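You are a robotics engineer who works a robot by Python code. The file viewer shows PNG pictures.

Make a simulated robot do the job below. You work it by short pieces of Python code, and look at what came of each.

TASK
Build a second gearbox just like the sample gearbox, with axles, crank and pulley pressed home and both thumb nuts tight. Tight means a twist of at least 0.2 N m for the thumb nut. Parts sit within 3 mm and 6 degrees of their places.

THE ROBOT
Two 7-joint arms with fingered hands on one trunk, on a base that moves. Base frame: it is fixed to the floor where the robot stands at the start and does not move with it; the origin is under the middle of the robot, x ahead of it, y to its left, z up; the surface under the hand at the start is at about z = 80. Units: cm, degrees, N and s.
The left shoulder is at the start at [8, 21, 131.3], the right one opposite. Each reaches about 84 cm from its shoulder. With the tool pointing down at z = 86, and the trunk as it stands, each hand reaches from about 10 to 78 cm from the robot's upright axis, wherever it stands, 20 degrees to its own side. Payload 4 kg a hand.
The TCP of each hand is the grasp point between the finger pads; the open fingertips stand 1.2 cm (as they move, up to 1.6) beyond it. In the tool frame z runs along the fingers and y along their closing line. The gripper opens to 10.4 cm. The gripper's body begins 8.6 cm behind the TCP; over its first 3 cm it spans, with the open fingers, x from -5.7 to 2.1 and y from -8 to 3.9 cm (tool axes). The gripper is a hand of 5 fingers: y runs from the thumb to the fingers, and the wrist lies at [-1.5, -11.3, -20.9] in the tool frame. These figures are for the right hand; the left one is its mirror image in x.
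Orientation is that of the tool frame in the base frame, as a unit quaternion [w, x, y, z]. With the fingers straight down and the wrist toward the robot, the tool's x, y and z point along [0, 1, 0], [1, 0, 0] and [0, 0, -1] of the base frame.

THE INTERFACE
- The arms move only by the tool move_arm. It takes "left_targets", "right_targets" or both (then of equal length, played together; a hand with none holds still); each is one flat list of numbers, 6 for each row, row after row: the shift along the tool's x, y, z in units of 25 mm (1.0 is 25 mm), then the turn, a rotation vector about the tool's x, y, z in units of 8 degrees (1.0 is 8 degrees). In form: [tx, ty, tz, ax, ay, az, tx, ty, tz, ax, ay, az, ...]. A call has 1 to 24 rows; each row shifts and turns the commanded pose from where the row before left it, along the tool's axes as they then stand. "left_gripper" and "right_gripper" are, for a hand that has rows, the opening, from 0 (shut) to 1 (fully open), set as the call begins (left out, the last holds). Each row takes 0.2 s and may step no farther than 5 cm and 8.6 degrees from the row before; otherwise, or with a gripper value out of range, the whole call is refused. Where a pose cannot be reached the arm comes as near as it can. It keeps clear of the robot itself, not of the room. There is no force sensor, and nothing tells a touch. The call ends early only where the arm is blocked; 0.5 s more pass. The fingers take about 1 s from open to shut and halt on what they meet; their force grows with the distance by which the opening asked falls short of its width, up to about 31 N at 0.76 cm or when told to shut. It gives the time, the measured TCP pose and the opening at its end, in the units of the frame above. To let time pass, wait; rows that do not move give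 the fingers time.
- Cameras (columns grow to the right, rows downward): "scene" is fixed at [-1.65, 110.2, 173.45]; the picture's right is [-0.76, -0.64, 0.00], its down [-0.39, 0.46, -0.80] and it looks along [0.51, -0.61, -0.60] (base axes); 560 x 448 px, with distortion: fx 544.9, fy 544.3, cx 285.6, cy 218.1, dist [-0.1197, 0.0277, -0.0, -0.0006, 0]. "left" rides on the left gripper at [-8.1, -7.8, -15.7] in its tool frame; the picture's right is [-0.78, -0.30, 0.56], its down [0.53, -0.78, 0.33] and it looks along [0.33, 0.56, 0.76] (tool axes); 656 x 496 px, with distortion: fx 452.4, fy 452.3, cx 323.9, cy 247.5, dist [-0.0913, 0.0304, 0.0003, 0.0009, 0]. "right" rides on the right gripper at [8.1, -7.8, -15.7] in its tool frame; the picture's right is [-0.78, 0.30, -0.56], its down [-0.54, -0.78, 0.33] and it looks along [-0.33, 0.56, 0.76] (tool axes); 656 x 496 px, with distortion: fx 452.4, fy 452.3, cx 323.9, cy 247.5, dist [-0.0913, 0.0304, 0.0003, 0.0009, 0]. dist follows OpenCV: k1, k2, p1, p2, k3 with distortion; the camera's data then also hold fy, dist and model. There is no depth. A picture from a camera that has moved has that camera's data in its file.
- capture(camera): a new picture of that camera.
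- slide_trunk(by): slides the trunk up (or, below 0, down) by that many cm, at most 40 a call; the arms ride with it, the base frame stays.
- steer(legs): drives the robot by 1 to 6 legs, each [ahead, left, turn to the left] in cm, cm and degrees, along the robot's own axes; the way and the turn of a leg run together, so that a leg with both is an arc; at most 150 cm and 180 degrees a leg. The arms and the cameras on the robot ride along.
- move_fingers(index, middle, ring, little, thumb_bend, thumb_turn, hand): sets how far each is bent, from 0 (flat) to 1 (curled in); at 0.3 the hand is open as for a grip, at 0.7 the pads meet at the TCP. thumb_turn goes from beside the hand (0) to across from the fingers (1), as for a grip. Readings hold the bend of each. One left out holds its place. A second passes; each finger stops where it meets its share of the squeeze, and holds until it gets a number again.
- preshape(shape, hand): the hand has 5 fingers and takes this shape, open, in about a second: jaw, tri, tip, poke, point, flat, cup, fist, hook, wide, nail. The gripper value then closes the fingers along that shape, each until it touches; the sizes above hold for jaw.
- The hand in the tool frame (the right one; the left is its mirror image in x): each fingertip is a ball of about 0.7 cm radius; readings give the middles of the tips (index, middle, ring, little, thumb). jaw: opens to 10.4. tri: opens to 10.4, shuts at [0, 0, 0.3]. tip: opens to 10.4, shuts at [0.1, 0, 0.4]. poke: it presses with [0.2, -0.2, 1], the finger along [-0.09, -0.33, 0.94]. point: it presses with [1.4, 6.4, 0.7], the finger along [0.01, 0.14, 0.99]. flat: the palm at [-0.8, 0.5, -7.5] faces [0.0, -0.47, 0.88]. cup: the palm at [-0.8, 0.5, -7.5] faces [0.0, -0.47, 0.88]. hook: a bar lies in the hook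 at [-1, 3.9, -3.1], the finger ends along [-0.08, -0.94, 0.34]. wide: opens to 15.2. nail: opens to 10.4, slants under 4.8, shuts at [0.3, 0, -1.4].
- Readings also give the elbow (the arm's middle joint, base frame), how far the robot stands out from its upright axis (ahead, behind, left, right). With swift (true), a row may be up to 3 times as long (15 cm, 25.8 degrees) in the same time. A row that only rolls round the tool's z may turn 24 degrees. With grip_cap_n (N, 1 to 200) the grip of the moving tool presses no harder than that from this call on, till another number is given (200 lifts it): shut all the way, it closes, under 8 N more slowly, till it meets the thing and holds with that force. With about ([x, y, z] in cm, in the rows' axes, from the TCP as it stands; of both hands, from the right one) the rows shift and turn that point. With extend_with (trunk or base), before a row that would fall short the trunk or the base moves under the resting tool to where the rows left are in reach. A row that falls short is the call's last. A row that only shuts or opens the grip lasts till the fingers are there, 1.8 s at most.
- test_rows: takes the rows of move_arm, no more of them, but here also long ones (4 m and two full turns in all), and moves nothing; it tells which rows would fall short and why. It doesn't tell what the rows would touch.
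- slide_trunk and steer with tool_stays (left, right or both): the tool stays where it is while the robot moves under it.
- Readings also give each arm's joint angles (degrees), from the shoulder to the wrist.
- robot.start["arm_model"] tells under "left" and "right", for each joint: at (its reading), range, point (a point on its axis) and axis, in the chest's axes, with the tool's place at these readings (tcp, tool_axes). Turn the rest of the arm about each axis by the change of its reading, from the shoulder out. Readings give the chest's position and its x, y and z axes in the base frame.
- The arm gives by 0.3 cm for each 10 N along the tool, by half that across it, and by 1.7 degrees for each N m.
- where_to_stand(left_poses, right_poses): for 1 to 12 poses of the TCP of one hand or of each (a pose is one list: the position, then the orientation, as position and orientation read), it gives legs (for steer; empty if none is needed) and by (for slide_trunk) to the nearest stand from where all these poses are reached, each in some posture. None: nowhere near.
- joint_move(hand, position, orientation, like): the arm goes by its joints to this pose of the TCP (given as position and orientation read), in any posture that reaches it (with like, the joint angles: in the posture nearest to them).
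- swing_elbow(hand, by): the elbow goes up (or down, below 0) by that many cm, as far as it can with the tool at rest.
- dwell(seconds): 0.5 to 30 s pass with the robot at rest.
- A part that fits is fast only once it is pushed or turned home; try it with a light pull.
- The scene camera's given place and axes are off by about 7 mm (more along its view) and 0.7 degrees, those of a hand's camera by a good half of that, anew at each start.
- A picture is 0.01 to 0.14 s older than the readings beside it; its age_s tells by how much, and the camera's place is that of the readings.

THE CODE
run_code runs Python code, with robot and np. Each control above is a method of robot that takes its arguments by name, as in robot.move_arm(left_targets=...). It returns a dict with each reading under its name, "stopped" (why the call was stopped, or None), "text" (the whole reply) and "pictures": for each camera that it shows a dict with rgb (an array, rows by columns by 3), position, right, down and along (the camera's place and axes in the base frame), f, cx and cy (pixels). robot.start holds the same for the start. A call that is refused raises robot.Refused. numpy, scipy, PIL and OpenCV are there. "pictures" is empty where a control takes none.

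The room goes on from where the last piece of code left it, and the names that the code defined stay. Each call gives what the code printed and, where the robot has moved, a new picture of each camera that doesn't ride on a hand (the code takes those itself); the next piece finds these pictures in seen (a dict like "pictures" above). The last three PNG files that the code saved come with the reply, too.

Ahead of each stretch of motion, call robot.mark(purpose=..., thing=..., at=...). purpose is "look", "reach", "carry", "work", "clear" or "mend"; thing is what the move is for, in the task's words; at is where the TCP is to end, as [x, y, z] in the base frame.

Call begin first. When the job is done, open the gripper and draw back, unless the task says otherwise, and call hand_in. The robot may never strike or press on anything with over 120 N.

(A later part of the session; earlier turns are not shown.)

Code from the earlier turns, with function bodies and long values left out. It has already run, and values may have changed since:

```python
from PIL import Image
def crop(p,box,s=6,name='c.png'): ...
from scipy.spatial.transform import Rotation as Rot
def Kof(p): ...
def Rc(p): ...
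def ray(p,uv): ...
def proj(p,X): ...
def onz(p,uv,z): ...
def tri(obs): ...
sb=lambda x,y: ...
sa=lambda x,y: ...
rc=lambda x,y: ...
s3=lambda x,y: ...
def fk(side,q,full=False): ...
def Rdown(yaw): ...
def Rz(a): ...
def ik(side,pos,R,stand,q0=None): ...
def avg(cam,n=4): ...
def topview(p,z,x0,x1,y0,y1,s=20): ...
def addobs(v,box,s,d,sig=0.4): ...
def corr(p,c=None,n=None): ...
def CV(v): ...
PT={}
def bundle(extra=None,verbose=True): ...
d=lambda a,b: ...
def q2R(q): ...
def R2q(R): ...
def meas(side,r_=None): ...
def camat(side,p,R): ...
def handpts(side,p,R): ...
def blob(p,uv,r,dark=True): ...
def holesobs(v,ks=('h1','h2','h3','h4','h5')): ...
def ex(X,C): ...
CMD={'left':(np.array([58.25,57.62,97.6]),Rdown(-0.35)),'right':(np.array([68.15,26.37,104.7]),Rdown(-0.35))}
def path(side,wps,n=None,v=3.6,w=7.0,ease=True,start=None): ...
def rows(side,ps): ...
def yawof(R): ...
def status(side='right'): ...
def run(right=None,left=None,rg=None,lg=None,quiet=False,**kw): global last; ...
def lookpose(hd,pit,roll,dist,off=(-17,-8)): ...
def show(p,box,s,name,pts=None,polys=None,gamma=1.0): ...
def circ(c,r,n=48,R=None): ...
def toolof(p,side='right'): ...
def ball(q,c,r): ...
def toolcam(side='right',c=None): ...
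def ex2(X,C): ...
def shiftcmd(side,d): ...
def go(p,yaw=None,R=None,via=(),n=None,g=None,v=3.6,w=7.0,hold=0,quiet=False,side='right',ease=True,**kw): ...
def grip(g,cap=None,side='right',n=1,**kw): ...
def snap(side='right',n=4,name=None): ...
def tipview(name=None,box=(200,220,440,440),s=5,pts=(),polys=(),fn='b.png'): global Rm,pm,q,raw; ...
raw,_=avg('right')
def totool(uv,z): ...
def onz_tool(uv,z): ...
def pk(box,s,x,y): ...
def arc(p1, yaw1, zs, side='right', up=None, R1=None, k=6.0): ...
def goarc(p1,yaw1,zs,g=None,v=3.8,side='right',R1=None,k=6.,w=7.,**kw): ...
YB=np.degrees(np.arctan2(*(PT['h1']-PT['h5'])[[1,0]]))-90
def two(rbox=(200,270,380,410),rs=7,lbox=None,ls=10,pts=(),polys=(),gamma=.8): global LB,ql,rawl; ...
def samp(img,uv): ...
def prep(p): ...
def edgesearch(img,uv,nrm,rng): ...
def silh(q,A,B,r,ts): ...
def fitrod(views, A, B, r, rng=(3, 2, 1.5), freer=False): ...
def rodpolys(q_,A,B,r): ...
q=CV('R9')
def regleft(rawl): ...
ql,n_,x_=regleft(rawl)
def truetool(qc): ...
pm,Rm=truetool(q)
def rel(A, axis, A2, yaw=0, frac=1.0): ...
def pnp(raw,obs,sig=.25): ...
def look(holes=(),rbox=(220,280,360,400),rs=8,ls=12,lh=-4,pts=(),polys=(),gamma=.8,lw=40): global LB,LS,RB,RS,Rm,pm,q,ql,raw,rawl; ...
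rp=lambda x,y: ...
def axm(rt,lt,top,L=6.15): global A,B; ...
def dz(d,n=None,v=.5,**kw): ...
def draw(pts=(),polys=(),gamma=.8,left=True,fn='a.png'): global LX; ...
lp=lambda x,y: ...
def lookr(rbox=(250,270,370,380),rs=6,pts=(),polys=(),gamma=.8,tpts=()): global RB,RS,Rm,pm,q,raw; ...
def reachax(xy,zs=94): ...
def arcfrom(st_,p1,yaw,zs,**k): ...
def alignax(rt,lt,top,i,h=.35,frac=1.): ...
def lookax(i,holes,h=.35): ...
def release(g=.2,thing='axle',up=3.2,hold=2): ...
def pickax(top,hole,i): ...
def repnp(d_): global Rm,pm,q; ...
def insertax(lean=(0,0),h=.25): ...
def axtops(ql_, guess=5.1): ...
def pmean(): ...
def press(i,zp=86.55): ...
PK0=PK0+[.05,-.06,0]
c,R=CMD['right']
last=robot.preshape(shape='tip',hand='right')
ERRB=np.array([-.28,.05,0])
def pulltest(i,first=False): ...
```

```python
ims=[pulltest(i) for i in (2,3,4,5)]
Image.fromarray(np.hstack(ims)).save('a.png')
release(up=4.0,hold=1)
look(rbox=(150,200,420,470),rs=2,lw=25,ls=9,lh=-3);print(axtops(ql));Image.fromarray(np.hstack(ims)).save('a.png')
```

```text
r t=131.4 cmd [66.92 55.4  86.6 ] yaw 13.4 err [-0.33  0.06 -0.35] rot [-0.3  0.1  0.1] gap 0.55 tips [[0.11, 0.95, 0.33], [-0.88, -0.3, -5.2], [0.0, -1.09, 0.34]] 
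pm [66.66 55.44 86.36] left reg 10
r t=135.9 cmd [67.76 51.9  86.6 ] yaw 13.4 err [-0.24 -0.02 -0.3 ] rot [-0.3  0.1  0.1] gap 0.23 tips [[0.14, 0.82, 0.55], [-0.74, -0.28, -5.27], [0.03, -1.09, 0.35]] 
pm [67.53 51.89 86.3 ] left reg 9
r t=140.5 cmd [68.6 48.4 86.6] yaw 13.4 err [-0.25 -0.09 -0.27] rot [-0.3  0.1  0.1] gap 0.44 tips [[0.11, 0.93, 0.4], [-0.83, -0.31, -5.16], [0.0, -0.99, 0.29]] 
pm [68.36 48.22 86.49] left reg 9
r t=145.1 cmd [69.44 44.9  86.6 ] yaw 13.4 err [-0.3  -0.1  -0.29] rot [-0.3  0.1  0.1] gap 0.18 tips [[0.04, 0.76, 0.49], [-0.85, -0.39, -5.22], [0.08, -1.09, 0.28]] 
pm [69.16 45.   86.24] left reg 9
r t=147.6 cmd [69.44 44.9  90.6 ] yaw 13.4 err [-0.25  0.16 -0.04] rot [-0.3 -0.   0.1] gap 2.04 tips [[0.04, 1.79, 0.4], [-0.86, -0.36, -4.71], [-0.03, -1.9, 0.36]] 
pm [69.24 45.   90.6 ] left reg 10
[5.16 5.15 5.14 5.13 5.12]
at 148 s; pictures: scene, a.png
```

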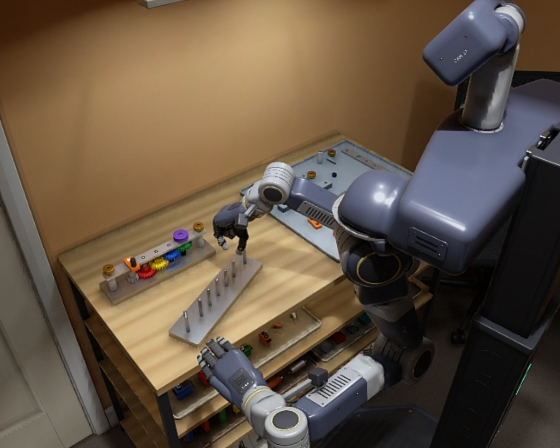

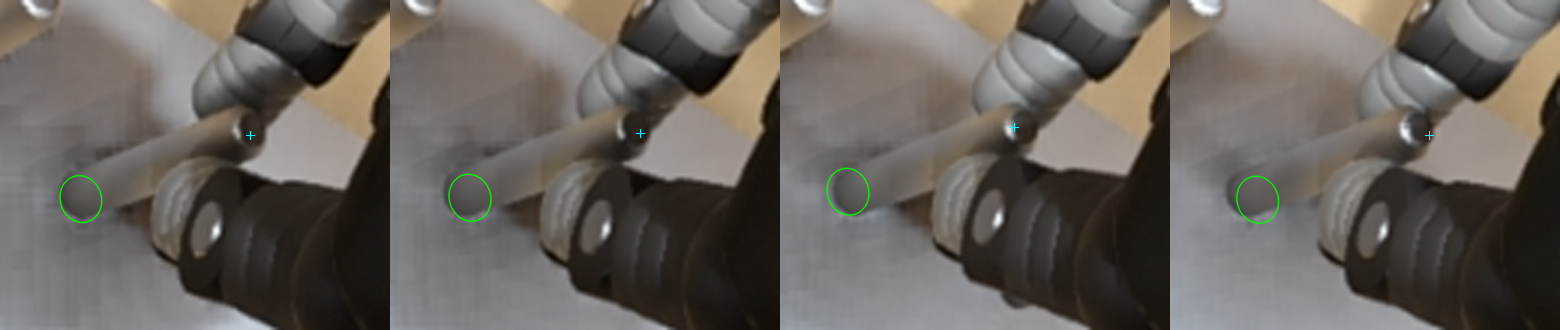

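```python
pm_,Rm_=meas('right')
P_=[pm_+Rm_@np.array(t) for t in last['right_fingertips']]
L_=[pm_+np.array([Rm_@[x,0,z] for x in (-6,2)]) for z in (-2,-3,-4)]
show(ql,(440,0,640,190),5,'a.png',proj(ql,P_),[proj(ql,x) for x in L_],gamma=.55)
Sx,_=avg('scene',8);show(Sx,(195,185,285,275),9,'b.png',gamma=.6)
show(q,(0,0,656,496),1.6,'c.png',gamma=.6);
```

```text
at 148 s; pictures: a.png, b.png, c.png
```

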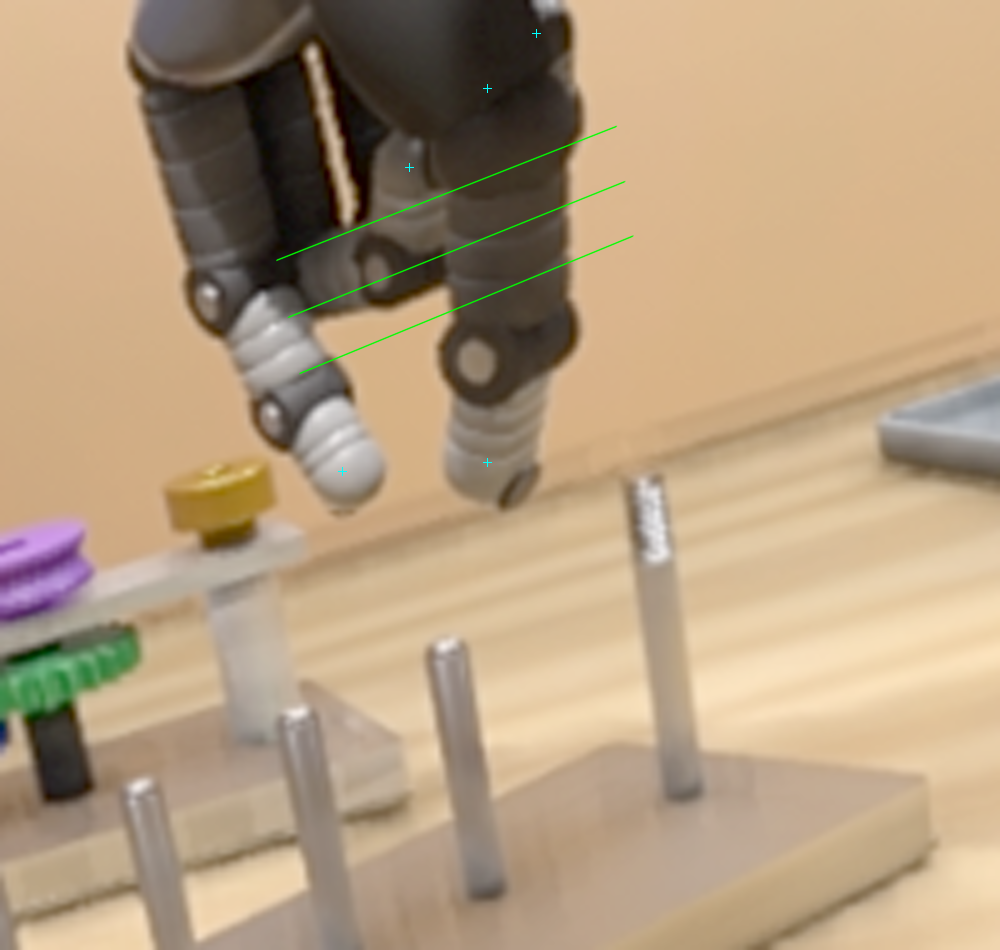

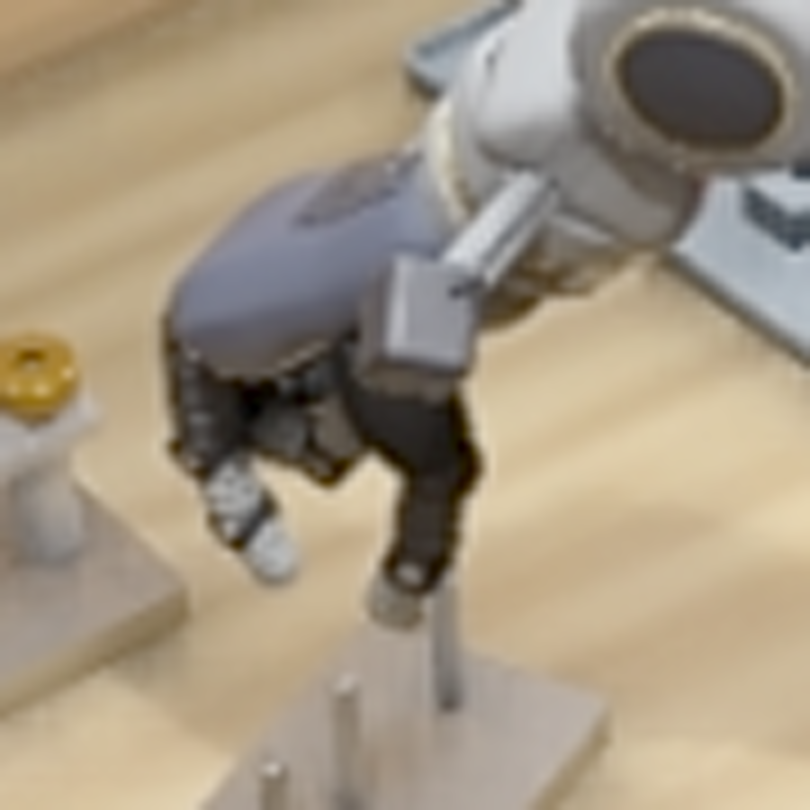

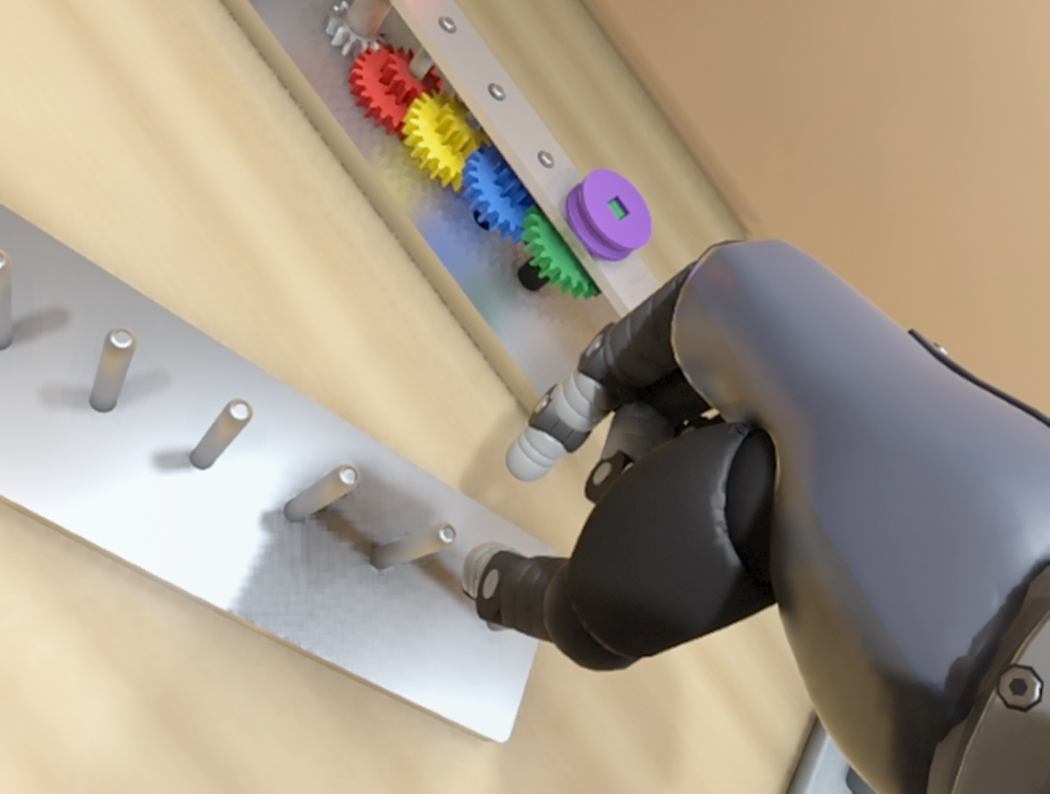

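```python
def hover(thing,xy,z,yaw,g,zs=93,ztop=None,rad=None,rbox=(200,270,380,420),rs=5):
    tp=[xy[0],xy[1],z];robot.mark(purpose='reach',thing=thing,at=tp);goarc(tp,yaw,zs,g=g,k=6)
    lookr(rbox=rbox,rs=rs,pts=[[xy[0],xy[1],ztop]],polys=[circ([xy[0],xy[1],ztop],rad)])
hover('short spacer',(77.95,-8.4),83.5,-5,.28,ztop=81.28,rad=.7)
```

```text
r t=152.6 cmd [77.95 -8.4  83.5 ] yaw -5.0 err [ 0.05  0.06 -0.02] rot [0.2 0.2 0.2] gap 2.71 tips [[0.02, 2.1, 0.39], [-0.86, -0.36, -4.71], [-0.02, -2.32, 0.3]] 
pm [77.89 -8.29 83.6 ]
at 153 s; pictures: scene, a.png
```

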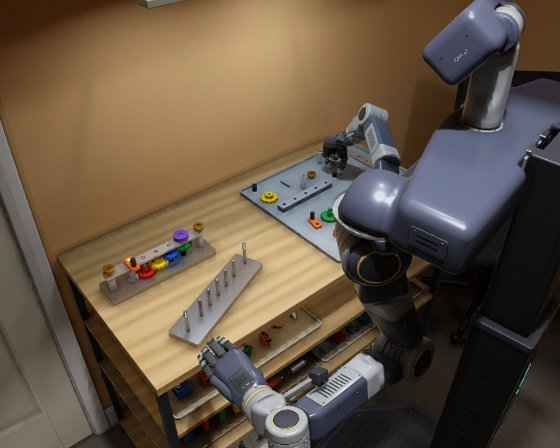

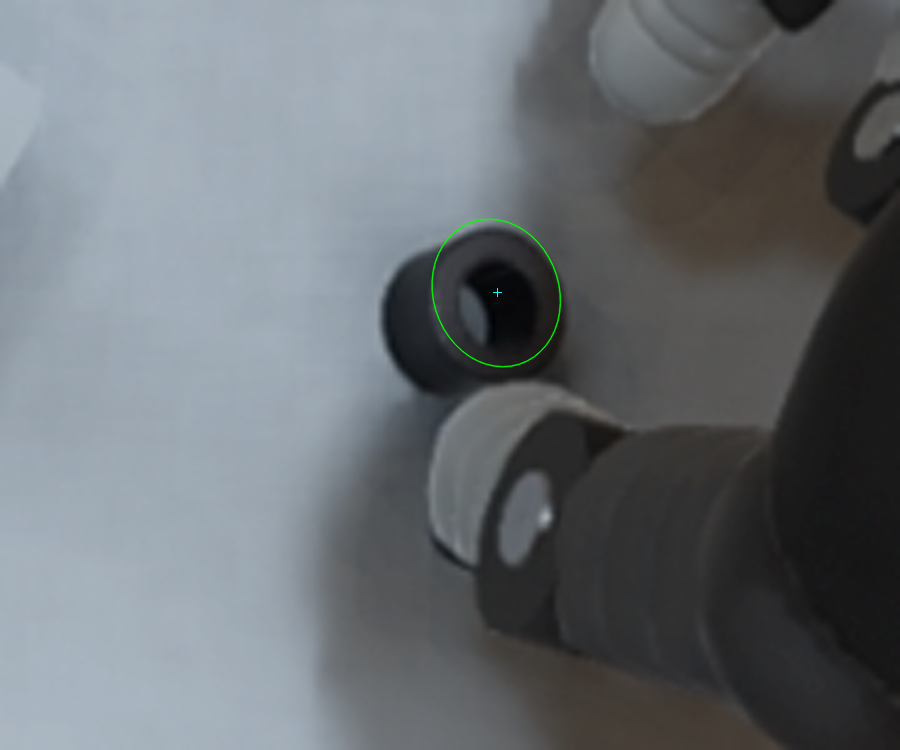

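```python
def ztrue(): return (toolof(raw)[0][2]+meas('right')[0][2]+CMD['right'][0][2])/3
def descend(uv,ztop,zg,off=(.07,0),yaw=None,cap=8,v=.8):
    zt=ztrue();c,R=CMD['right'];t=onz_tool(rp(*uv),zt-ztop);print('obj tool',t,'world',pm+Rm@t)
    R2=R if yaw is None else Rdown(yaw)
    p=c+R@[t[0],t[1],0]-R2@[off[0],off[1],0];p[2]=zg+c[2]-zt
    n=max(3,int(np.ceil((c[2]-p[2])/v)))
    ps=[(c+(p-c)*[min(1,2*f),min(1,2*f),f],R@Rot.from_rotvec(min(1,1.5*f)*Rot.from_matrix(R.T@R2).as_rotvec()).as_matrix()) for f in np.arange(1,n+1)/n]
    run(right=ps);grip(0,cap=cap)
descend((499,303),81.25,81.42)
lookr(rbox=(260,270,380,380),rs=6,tpts=[(0,0,.17)])
```

```text
obj tool [-0.15 -0.03  2.28] world [77.84 -8.43 81.32]
r t=153.5 cmd [77.9  -8.61 81.39] yaw -5.0 err [-0.01  0.17  0.2 ] rot [ 0.  -0.   0.1] gap 2.72 tips [[0.02, 2.1, 0.39], [-0.86, -0.36, -4.71], [-0.02, -2.32, 0.3]] 
r t=155.0 cmd [77.9  -8.61 81.39] yaw -5.0 err [-0.04  0.26  0.18] rot [0.1 0.1 0.2] gap 1.43 tips [[0.07, 1.16, 0.3], [-0.84, -0.35, -5.23], [0.17, -1.33, 0.2]] 
pm [77.87 -8.36 81.68]
at 155 s; pictures: scene, a.png
```

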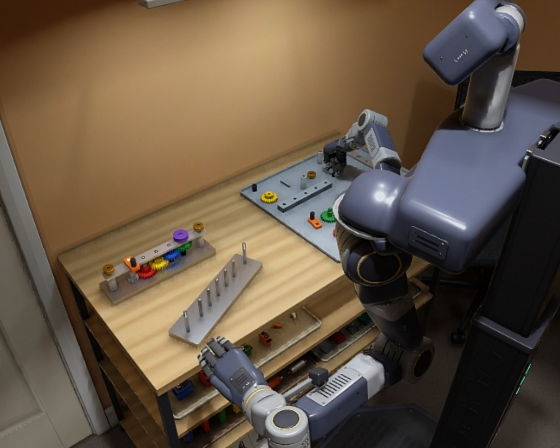

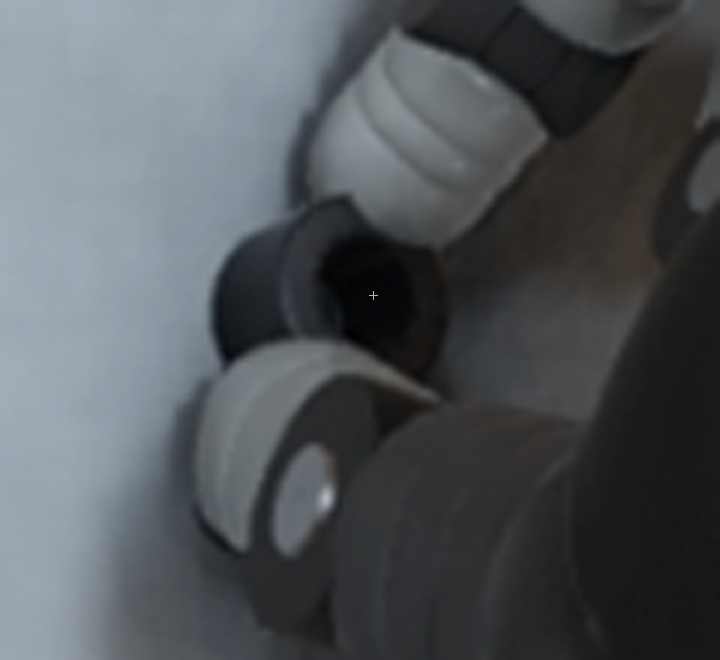

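```python
h=PT['h3'];robot.mark(purpose='carry',thing='short spacer',at=[h[0],h[1],89])
dz(2.0,n=3)
lookr(rbox=(260,270,380,380),rs=5,tpts=[(0,0,.3)])
```

```text
r t=156.1 cmd [77.9  -8.61 83.39] yaw -5.0 err [-0.03  0.19  0.01] rot [0.  0.2 0.2] gap 1.42 tips [[0.07, 1.16, 0.3], [-0.91, -0.19, -5.93], [-0.02, -1.34, 0.16]] 
pm [77.7  -8.56 83.45]
at 156 s; pictures: scene, a.png
```

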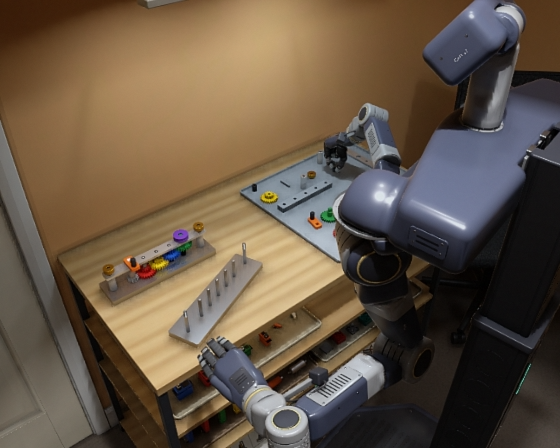

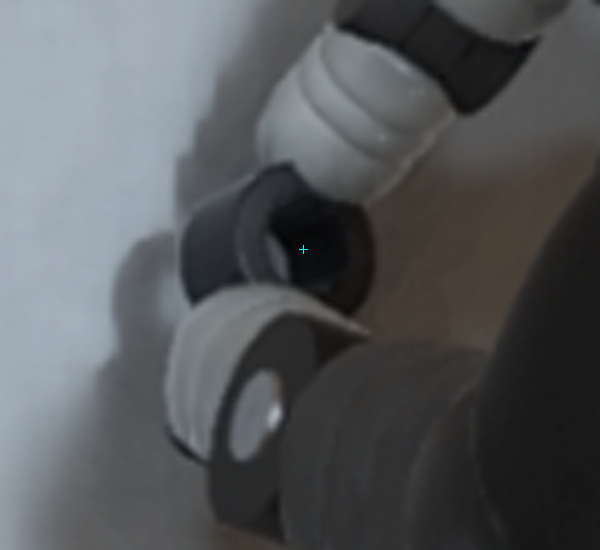

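```python
for i in range(1,6): PT['t%d'%i]=PT['h%d'%i]+[0,0,5.13]
def toplm(keys):
    # bright/round tops of standing axles as landmarks, by edge fit of the rod's end and sides
    pass
def carry(thing,xy,z,yaw,zs,offt=(0,0),err=ERRB,k=5):
    tp=np.r_[xy[:2],z]-Rdown(yaw)@np.r_[offt,0]-err;robot.mark(purpose='carry',thing=thing,at=tp.tolist());goarc(tp,yaw,zs,k=k)
carry('short spacer',PT['h3'],88.9,YB,92.5,(.05,0))
look(rbox=(195,255,375,385),rs=5,ls=12,lw=26,lh=-1.3,pts=[PT['t%d'%i] for i in (2,3,4)],gamma=.65)
```

```text
r t=161.6 cmd [67.81 51.91 88.9 ] yaw 13.4 err [-0.51 -0.04 -0.17] rot [-0.   0.3  0.3] gap 1.24 tips [[0.07, 1.16, 0.3], [-0.91, -0.19, -5.93], [-0.04, -1.29, 0.26]] 
pm [67.37 51.78 88.92] left reg 9
at 162 s; pictures: scene, a.png
```

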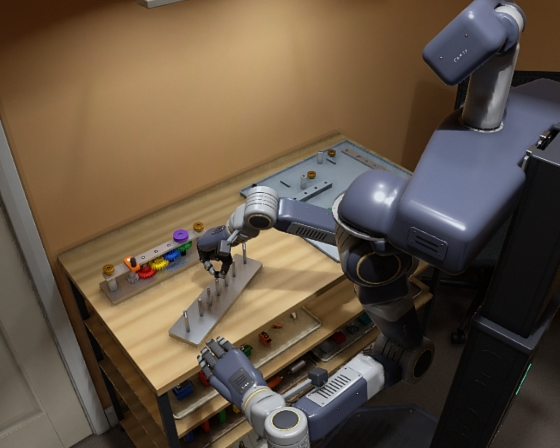

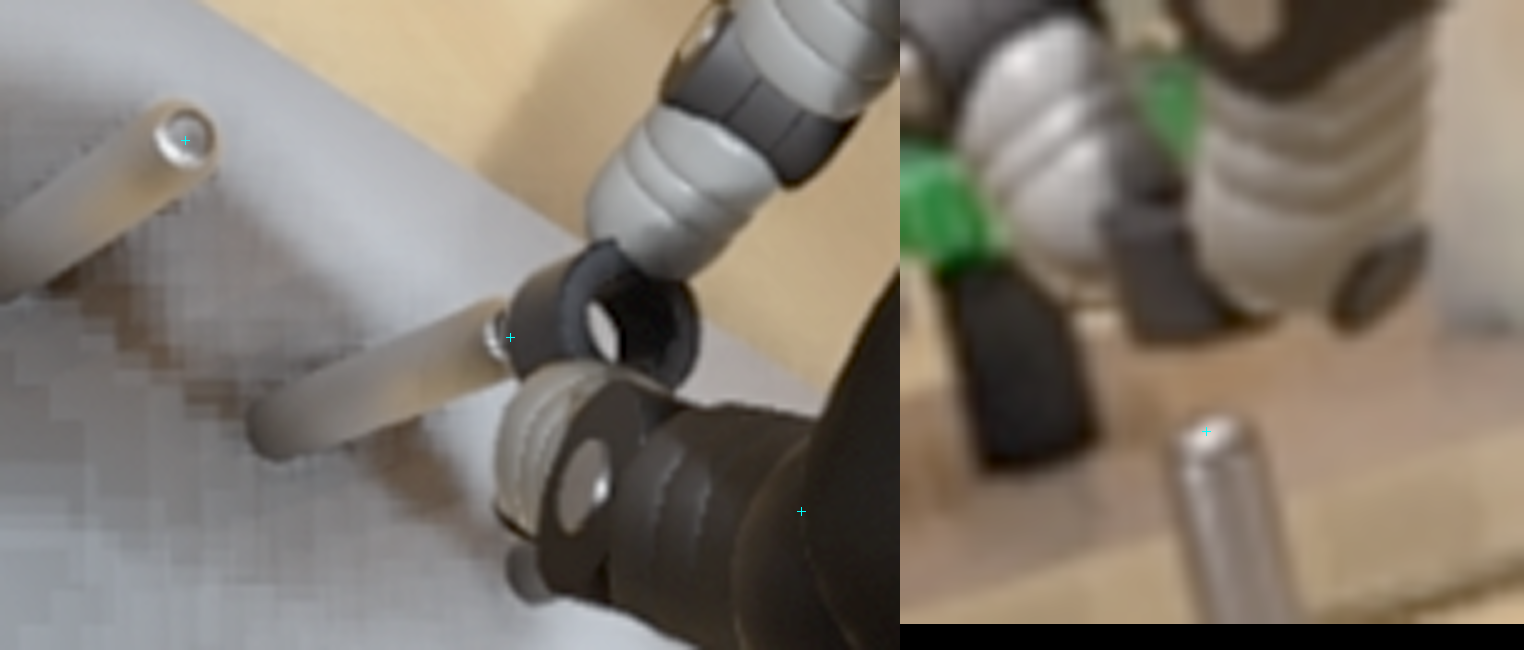

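```python
repnp({'t2':(187,133),'t3':(513,332)})
A,e=tri([(q,rp(573,337)),(ql,lp(1207,320))]);B=onz(q,rp(629,320),A[2]+1.02);print(A-PT['t3'],e,B-PT['t3'],Rm.T@(A-pm))
draw(polys=[circ(A,.75),circ(B,.75),circ(B,.44),circ(A,.44),circ(PT['t3'],.28)],gamma=.65)
```

```text
pnp [-0.02  0.05  0.02 -0.02 -0.02 -0.01] [[0.1, 0.2], [-0.1, -0.2]] pm [67.33 51.75 88.87]
[-0.08 -0.21  0.84] [[-0.4, -0.6], [0.4, -0.2]] [-0.17 -0.24  1.86] [0.02 0.12 1.28]
at 162 s; pictures: a.png
```

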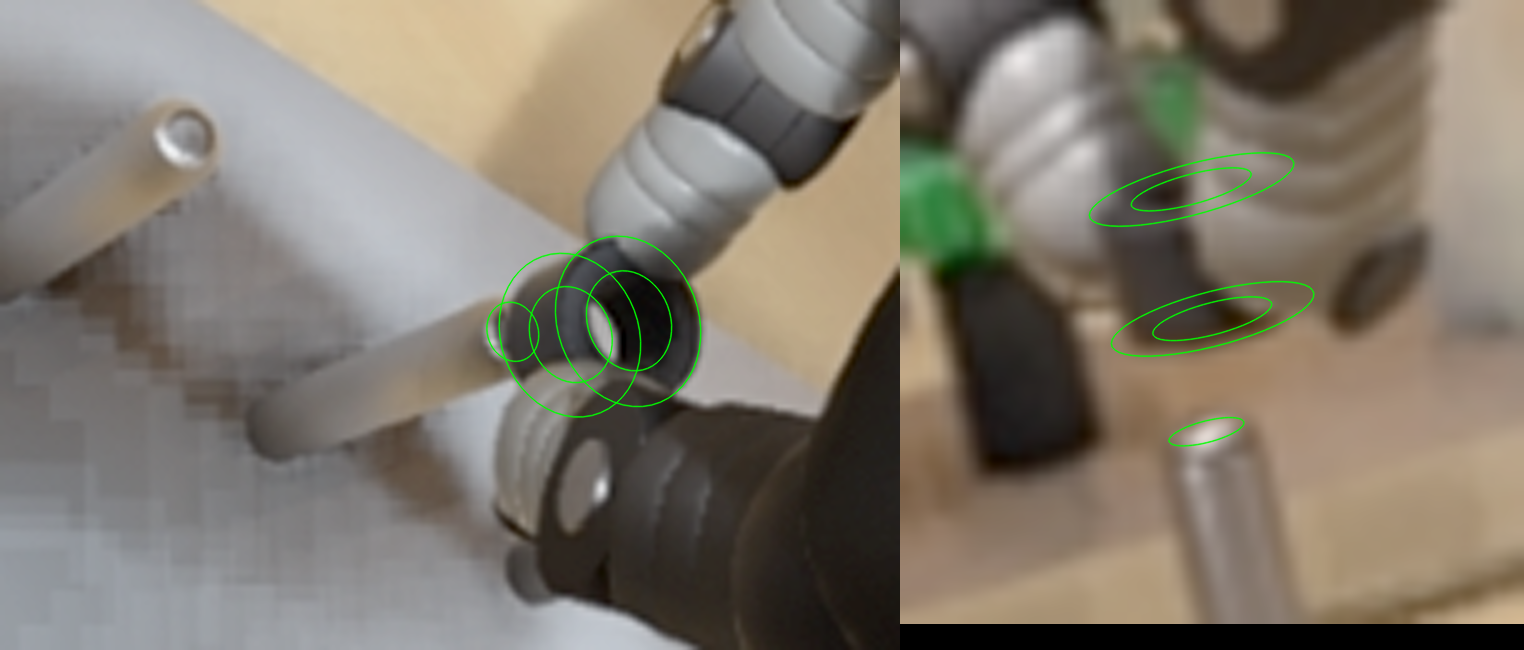

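```python
go(CMD['right'][0]+[.08,.19,-.55],n=2)
look(rbox=(195,255,375,385),rs=5,ls=12,lw=26,lh=-1.3,gamma=.65,pts=[PT['t%d'%i] for i in (2,3)])
```

```text
r t=162.3 cmd [67.89 52.1  88.35] yaw 13.4 err [-0.3  -0.11 -0.01] rot [-0.   0.3  0.3] gap 1.24 tips [[0.07, 1.16, 0.3], [-0.91, -0.19, -5.93], [-0.04, -1.29, 0.26]] 
pm [67.55 51.95 88.24] left reg 9
at 162 s; pictures: scene, a.png
```

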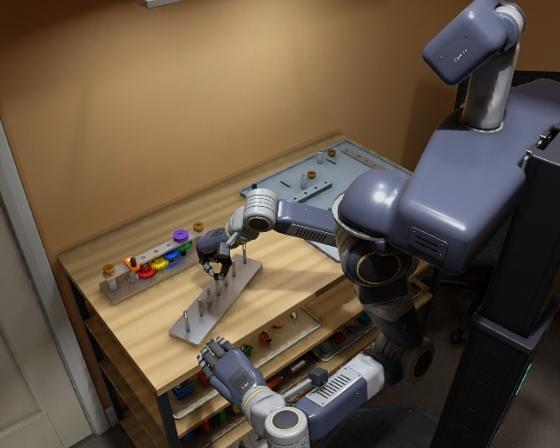

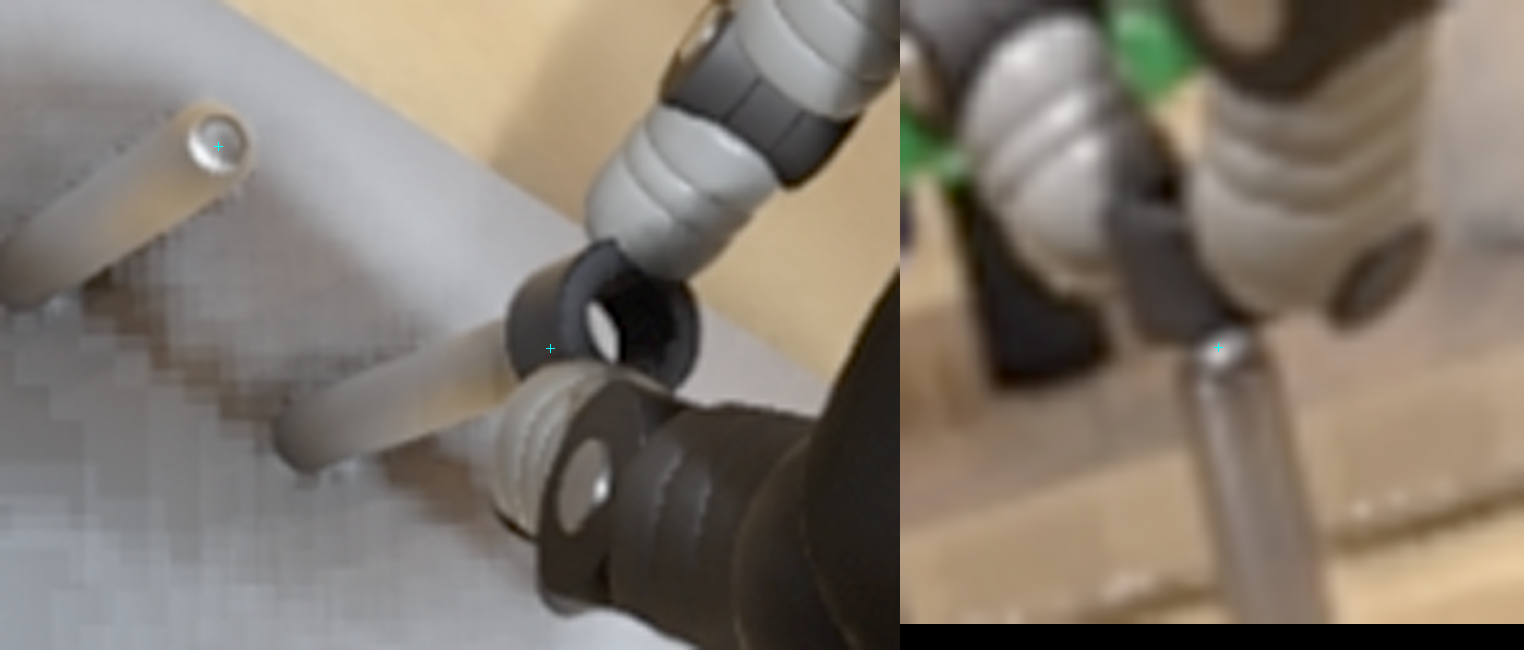

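```python
repnp({'t2':(219,141)})
A,e=tri([(q,rp(578,336)),(ql,lp(1207,322))]);print(A-PT['t3'],e)
def feed(d_,steps,chk=.25):
    c,R=CMD['right'];d_=np.array(d_)*[1,1,0]
    run(right=[(c+d_,R)]+[(c+d_-[0,0,z],R) for z in steps]);ez=pmean()[2]-CMD['right'][0][2];print('ez',round(ez,2));return ez<chk
ok=feed((PT['t3']-A)*.8,(.2,.45,.7))
look(rbox=(245,280,365,380),rs=5,ls=9,lw=26,lh=-1.3,gamma=.65)
```

```text
pnp [-0.01  0.03 -0.   -0.02 -0.   -0.  ] [[-0.0, 0.0]] pm [67.51 51.93 88.23]
[ 0.17 -0.07  0.17] [[-0.6, -0.8], [0.5, -0.2]]
r t=163.6 cmd [67.76 52.16 87.65] yaw 13.4 err [-0.19 -0.12 -0.16] rot [0.  0.4 0.4] gap 1.23 tips [[0.07, 1.16, 0.3], [-0.91, -0.19, -5.93], [-0.04, -1.29, 0.26]] 
ez -0.21
pm [67.35 52.11 87.39] left reg 9
at 164 s; pictures: scene, a.png
```

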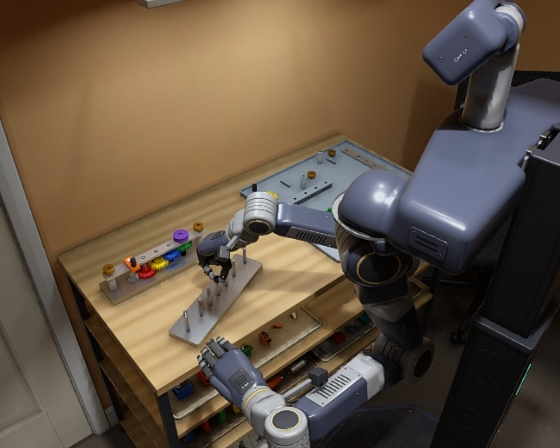

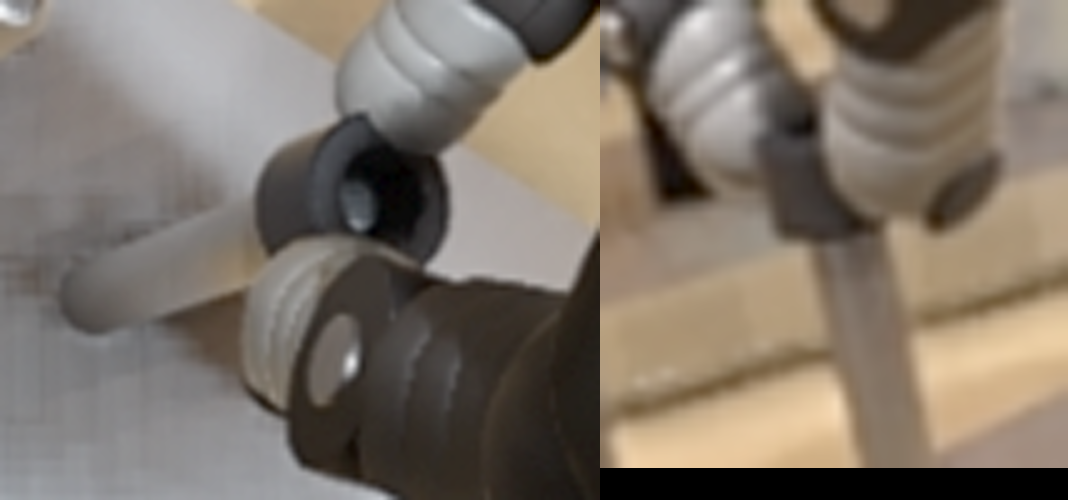

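```python
c,R=CMD['right'];go([c[0]+.03,c[1]-.08,84.6],v=.7,ease=False)
release(g=.2,thing='short spacer',up=5,hold=2)
look(rbox=(195,255,375,385),rs=3,ls=6,lw=45,lh=-6,gamma=.65);Image.open('a.png').save('b.png')
hover('middle spacer',(91.5,13.7),84.3,20,.2,ztop=82.3,rad=.72)
```

```text
r t=165.0 cmd [67.79 52.08 84.6 ] yaw 13.4 err [-0.33  0.02  0.08] rot [-0.   0.3  0.4] gap 1.23 tips [[0.07, 1.16, 0.3], [-0.91, -0.19, -5.93], [-0.04, -1.29, 0.26]] 
r t=167.3 cmd [67.79 52.08 89.6 ] yaw 13.4 err [-0.46 -0.06 -0.12] rot [-0.   0.3  0.4] gap 2.32 tips [[0.01, 1.71, 0.4], [-0.89, -0.42, -4.71], [0.02, -1.78, 0.25]] 
pm [67.19 52.09 89.58] left reg 9
r t=171.5 cmd [91.5 13.7 84.3] yaw 20.0 err [-0.11  0.24 -0.06] rot [-0.1  0.1  0.5] gap 2.32 tips [[0.01, 1.71, 0.4], [-0.89, -0.42, -4.71], [0.02, -1.78, 0.25]] 
pm [91.27 13.83 84.39]
at 172 s; pictures: scene, b.png, a.png
```

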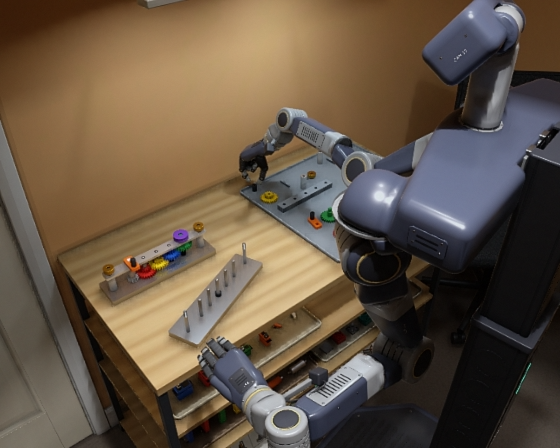

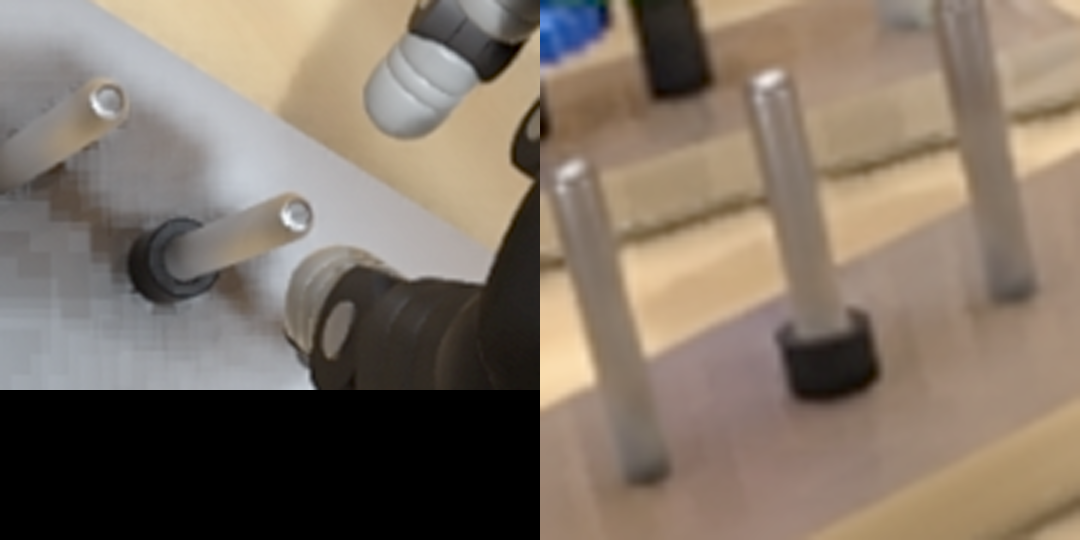

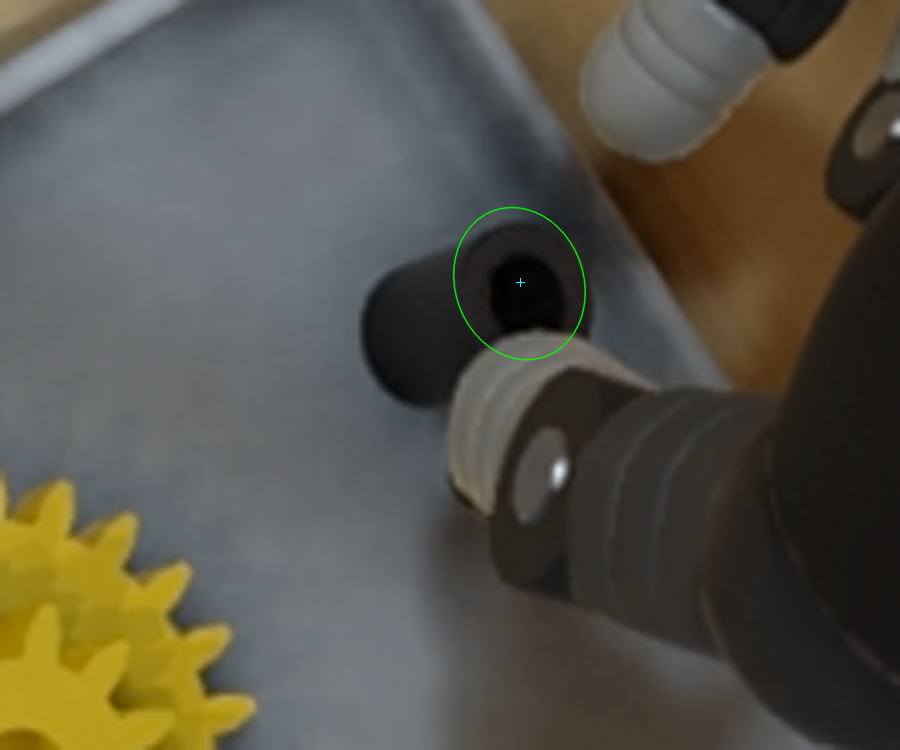

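```python
o=onz(q,rp(526,297),82.3);w1=onz(q,rp(470,25),81.35);w2=onz(q,rp(700,375),81.35);u=(w2-w1)/np.linalg.norm(w2-w1);print(o,w1,w2,np.cross(u,o-w1)[2])
descend((526,297),82.3,82.2)
lookr(rbox=(250,270,380,380),rs=5,tpts=[(0,0,-.1)])
```

```text
[91.45 13.56 82.3 ] [93.57 15.63 81.35] [93.   11.37 81.35] -1.8298135556458344
obj tool [-0.26  0.04  2.01] world [91.4  13.59 82.38]
r t=172.6 cmd [91.65 13.4  82.19] yaw 20.0 err [-0.23  0.13 -0.  ] rot [-0.2 -0.   0.5] gap 2.06 tips [[0.07, 1.58, 0.23], [-0.89, -0.42, -4.71], [0.04, -1.76, 0.34]] 
r t=173.7 cmd [91.65 13.4  82.19] yaw 20.0 err [-0.17  0.16  0.03] rot [-0.2  0.1  0.4] gap 0.93 tips [[0.1, 1.15, 0.36], [-0.92, -0.24, -5.06], [0.07, -1.37, 0.29]] 
pm [91.44 13.57 82.08]
at 174 s; pictures: scene, a.png
```

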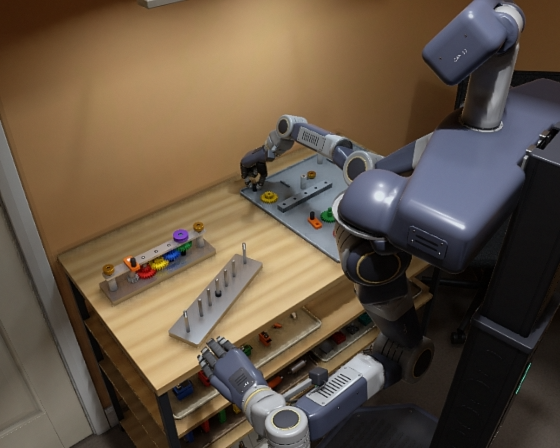

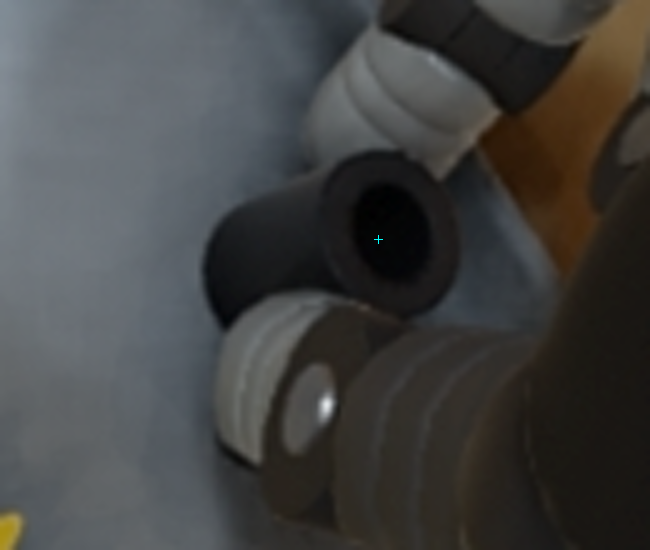

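```python
ERRB=np.array([-.33,0,0])
carry('middle spacer',PT['h4'],89.35,YB,93,(.0,0.05),err=ERRB)
look(rbox=(195,255,375,385),rs=5,ls=12,lw=26,lh=-1.8,pts=[PT['t%d'%i] for i in (3,4)],gamma=.65)
```

```text
r t=177.9 cmd [68.64 48.5  89.35] yaw 13.4 err [-0.55  0.18  0.06] rot [-0.3  0.2  0.5] gap 1.13 tips [[0.07, 1.05, 0.37], [-0.75, -0.34, -5.56], [0.02, -1.29, 0.28]] 
pm [68.02 48.53 89.49] left reg 9
at 178 s; pictures: scene, a.png
```

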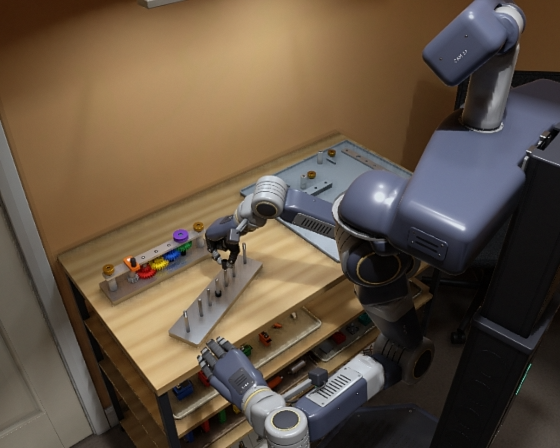

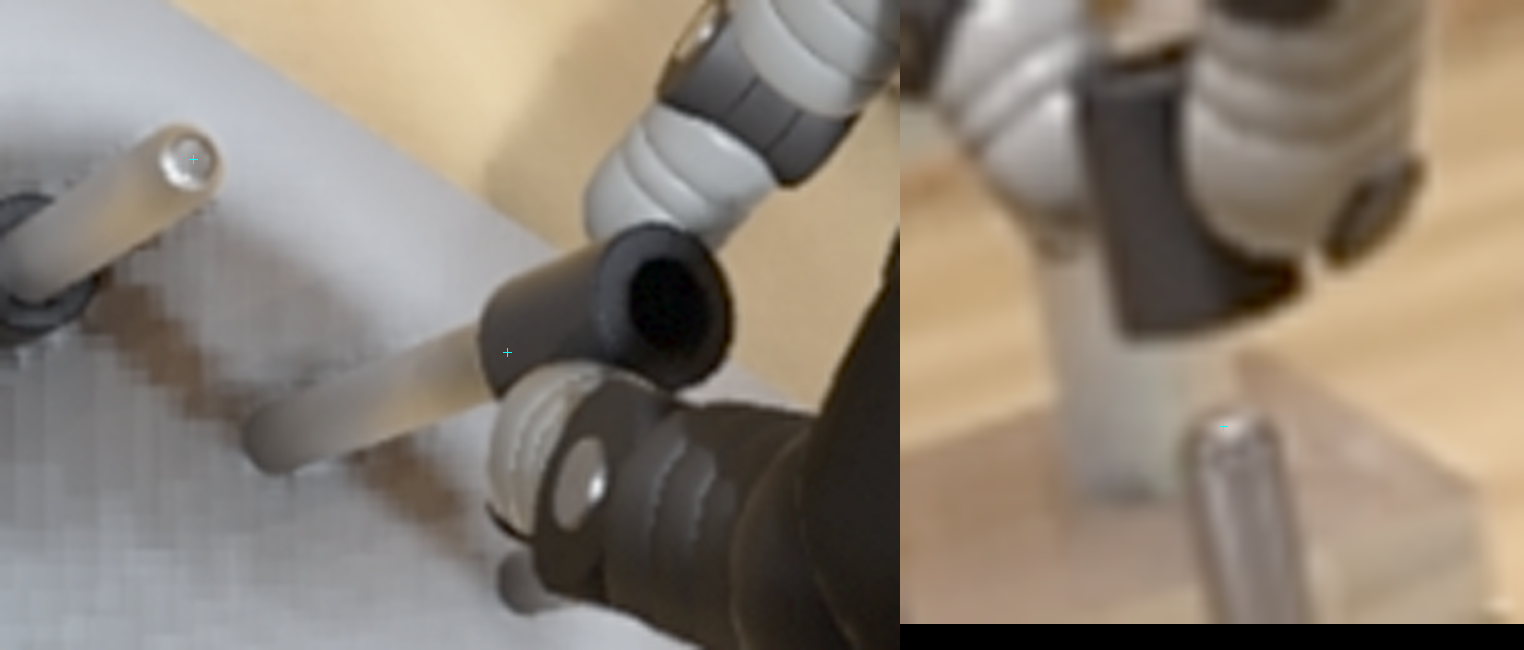

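```python
def ringm(rb,lb,rt,L,pin):
    global A,B
    A,e=tri([(q,rp(*rb)),(ql,lp(*lb))]);B=onz(q,rp(*rt),A[2]+L);print('bottom',A-PT[pin],e,'top',B-PT[pin],'tool',Rm.T@(A-pm),'tilt',np.degrees((B-A)[:2]/L))
repnp({'t3':(190,158)});ringm((545,348),(1212,308),(665,305),2.05,'t4')
p2,R2=rel(A,B-A,PT['t4']+[0,0,.25],frac=0);go(p2,R=R2,n=2)
look(rbox=(195,255,375,385),rs=5,ls=12,lw=26,lh=-1.8,pts=[PT['t%d'%i] for i in (3,4)],gamma=.65)
```

```text
pnp [ 0.02  0.01  0.   -0.01  0.02 -0.  ] [[0.0, 0.0]] pm [68.03 48.51 89.5 ]
bottom [-0.23  0.    0.99] [[0.0, 0.0], [-0.0, 0.0]] top [-0.29  0.02  3.04] tool [-0.01  0.1   1.77] tilt [-1.65  0.57]
r t=178.8 cmd [68.87 48.5  88.61] yaw 13.4 err [-0.46 -0.04  0.07] rot [-0.3  0.2  0.5] gap 1.13 tips [[0.07, 1.05, 0.37], [-0.75, -0.34, -5.56], [0.02, -1.29, 0.28]] 
pm [68.43 48.48 88.66] left reg 8
at 179 s; pictures: scene, a.png
```

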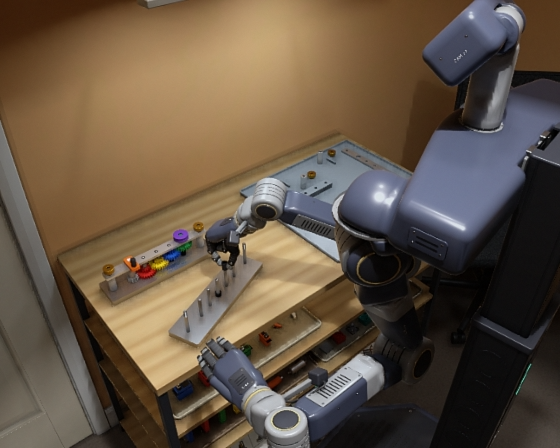

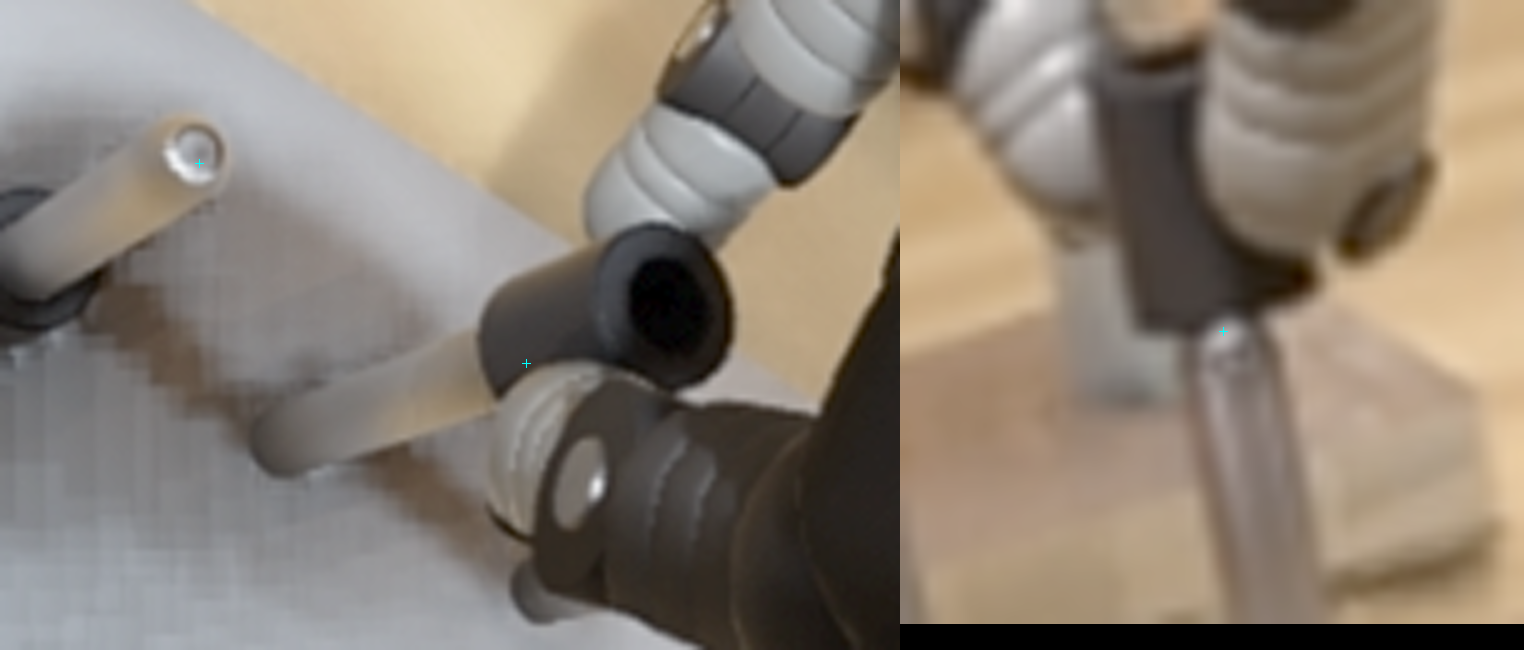

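```python
repnp({'t3':(197,152)});ringm((545,348),(1226,302),(665,305),2.05,'t4')
ok=feed((PT['t4']-A)*.8,(.2,.45,.75));assert ok
c,R=CMD['right'];go([c[0],c[1],84.55],v=.7,ease=False)
release(g=.22,thing='middle spacer',up=5,hold=2)
look(rbox=(195,255,375,385),rs=3,ls=5,lw=45,lh=-6,gamma=.65);Image.open('a.png').save('b.png')
hover('long spacer',(48.6,-21.3),86,-30,.22,zs=94,ztop=83.35,rad=.72)
```

```text
pnp [ 0.01  0.08 -0.   -0.04  0.01 -0.01] [[0.0, 0.1]] pm [68.38 48.41 88.64]
bottom [ 0.08 -0.09  0.19] [[0.2, 0.3], [-0.2, 0.1]] top [ 0.02 -0.05  2.24] tool [0.   0.07 1.71] tilt [-1.65  0.93]
r t=179.9 cmd [68.8  48.57 87.86] yaw 13.4 err [-0.46  0.    0.02] rot [-0.3  0.2  0.5] gap 1.14 tips [[0.07, 1.05, 0.37], [-0.75, -0.34, -5.56], [-0.06, -1.43, 0.36]] 
ez -0.01
r t=181.4 cmd [68.8  48.57 84.55] yaw 13.4 err [-0.56  0.   -0.06] rot [-0.3  0.2  0.5] gap 1.14 tips [[0.07, 1.05, 0.37], [-0.75, -0.34, -5.56], [-0.06, -1.43, 0.36]] 
r t=184.0 cmd [68.8  48.57 89.55] yaw 13.4 err [-0.37 -0.16 -0.06] rot [-0.3  0.2  0.5] gap 2.24 tips [[-0.03, 1.81, 0.35], [-0.87, -0.42, -4.62], [0.04, -1.98, 0.26]] 
pm [68.22 48.37 89.54] left reg 9
r t=190.5 cmd [ 48.6 -21.3  86. ] yaw -30.0 err [-0.04 -0.27  0.1 ] rot [-0.2 -0.3  0.4] gap 2.24 tips [[-0.03, 1.81, 0.35], [-0.87, -0.42, -4.62], [0.04, -1.98, 0.26]] 
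pm [ 48.58 -21.62  86.12]
at 190 s; pictures: scene, b.png, a.png
```

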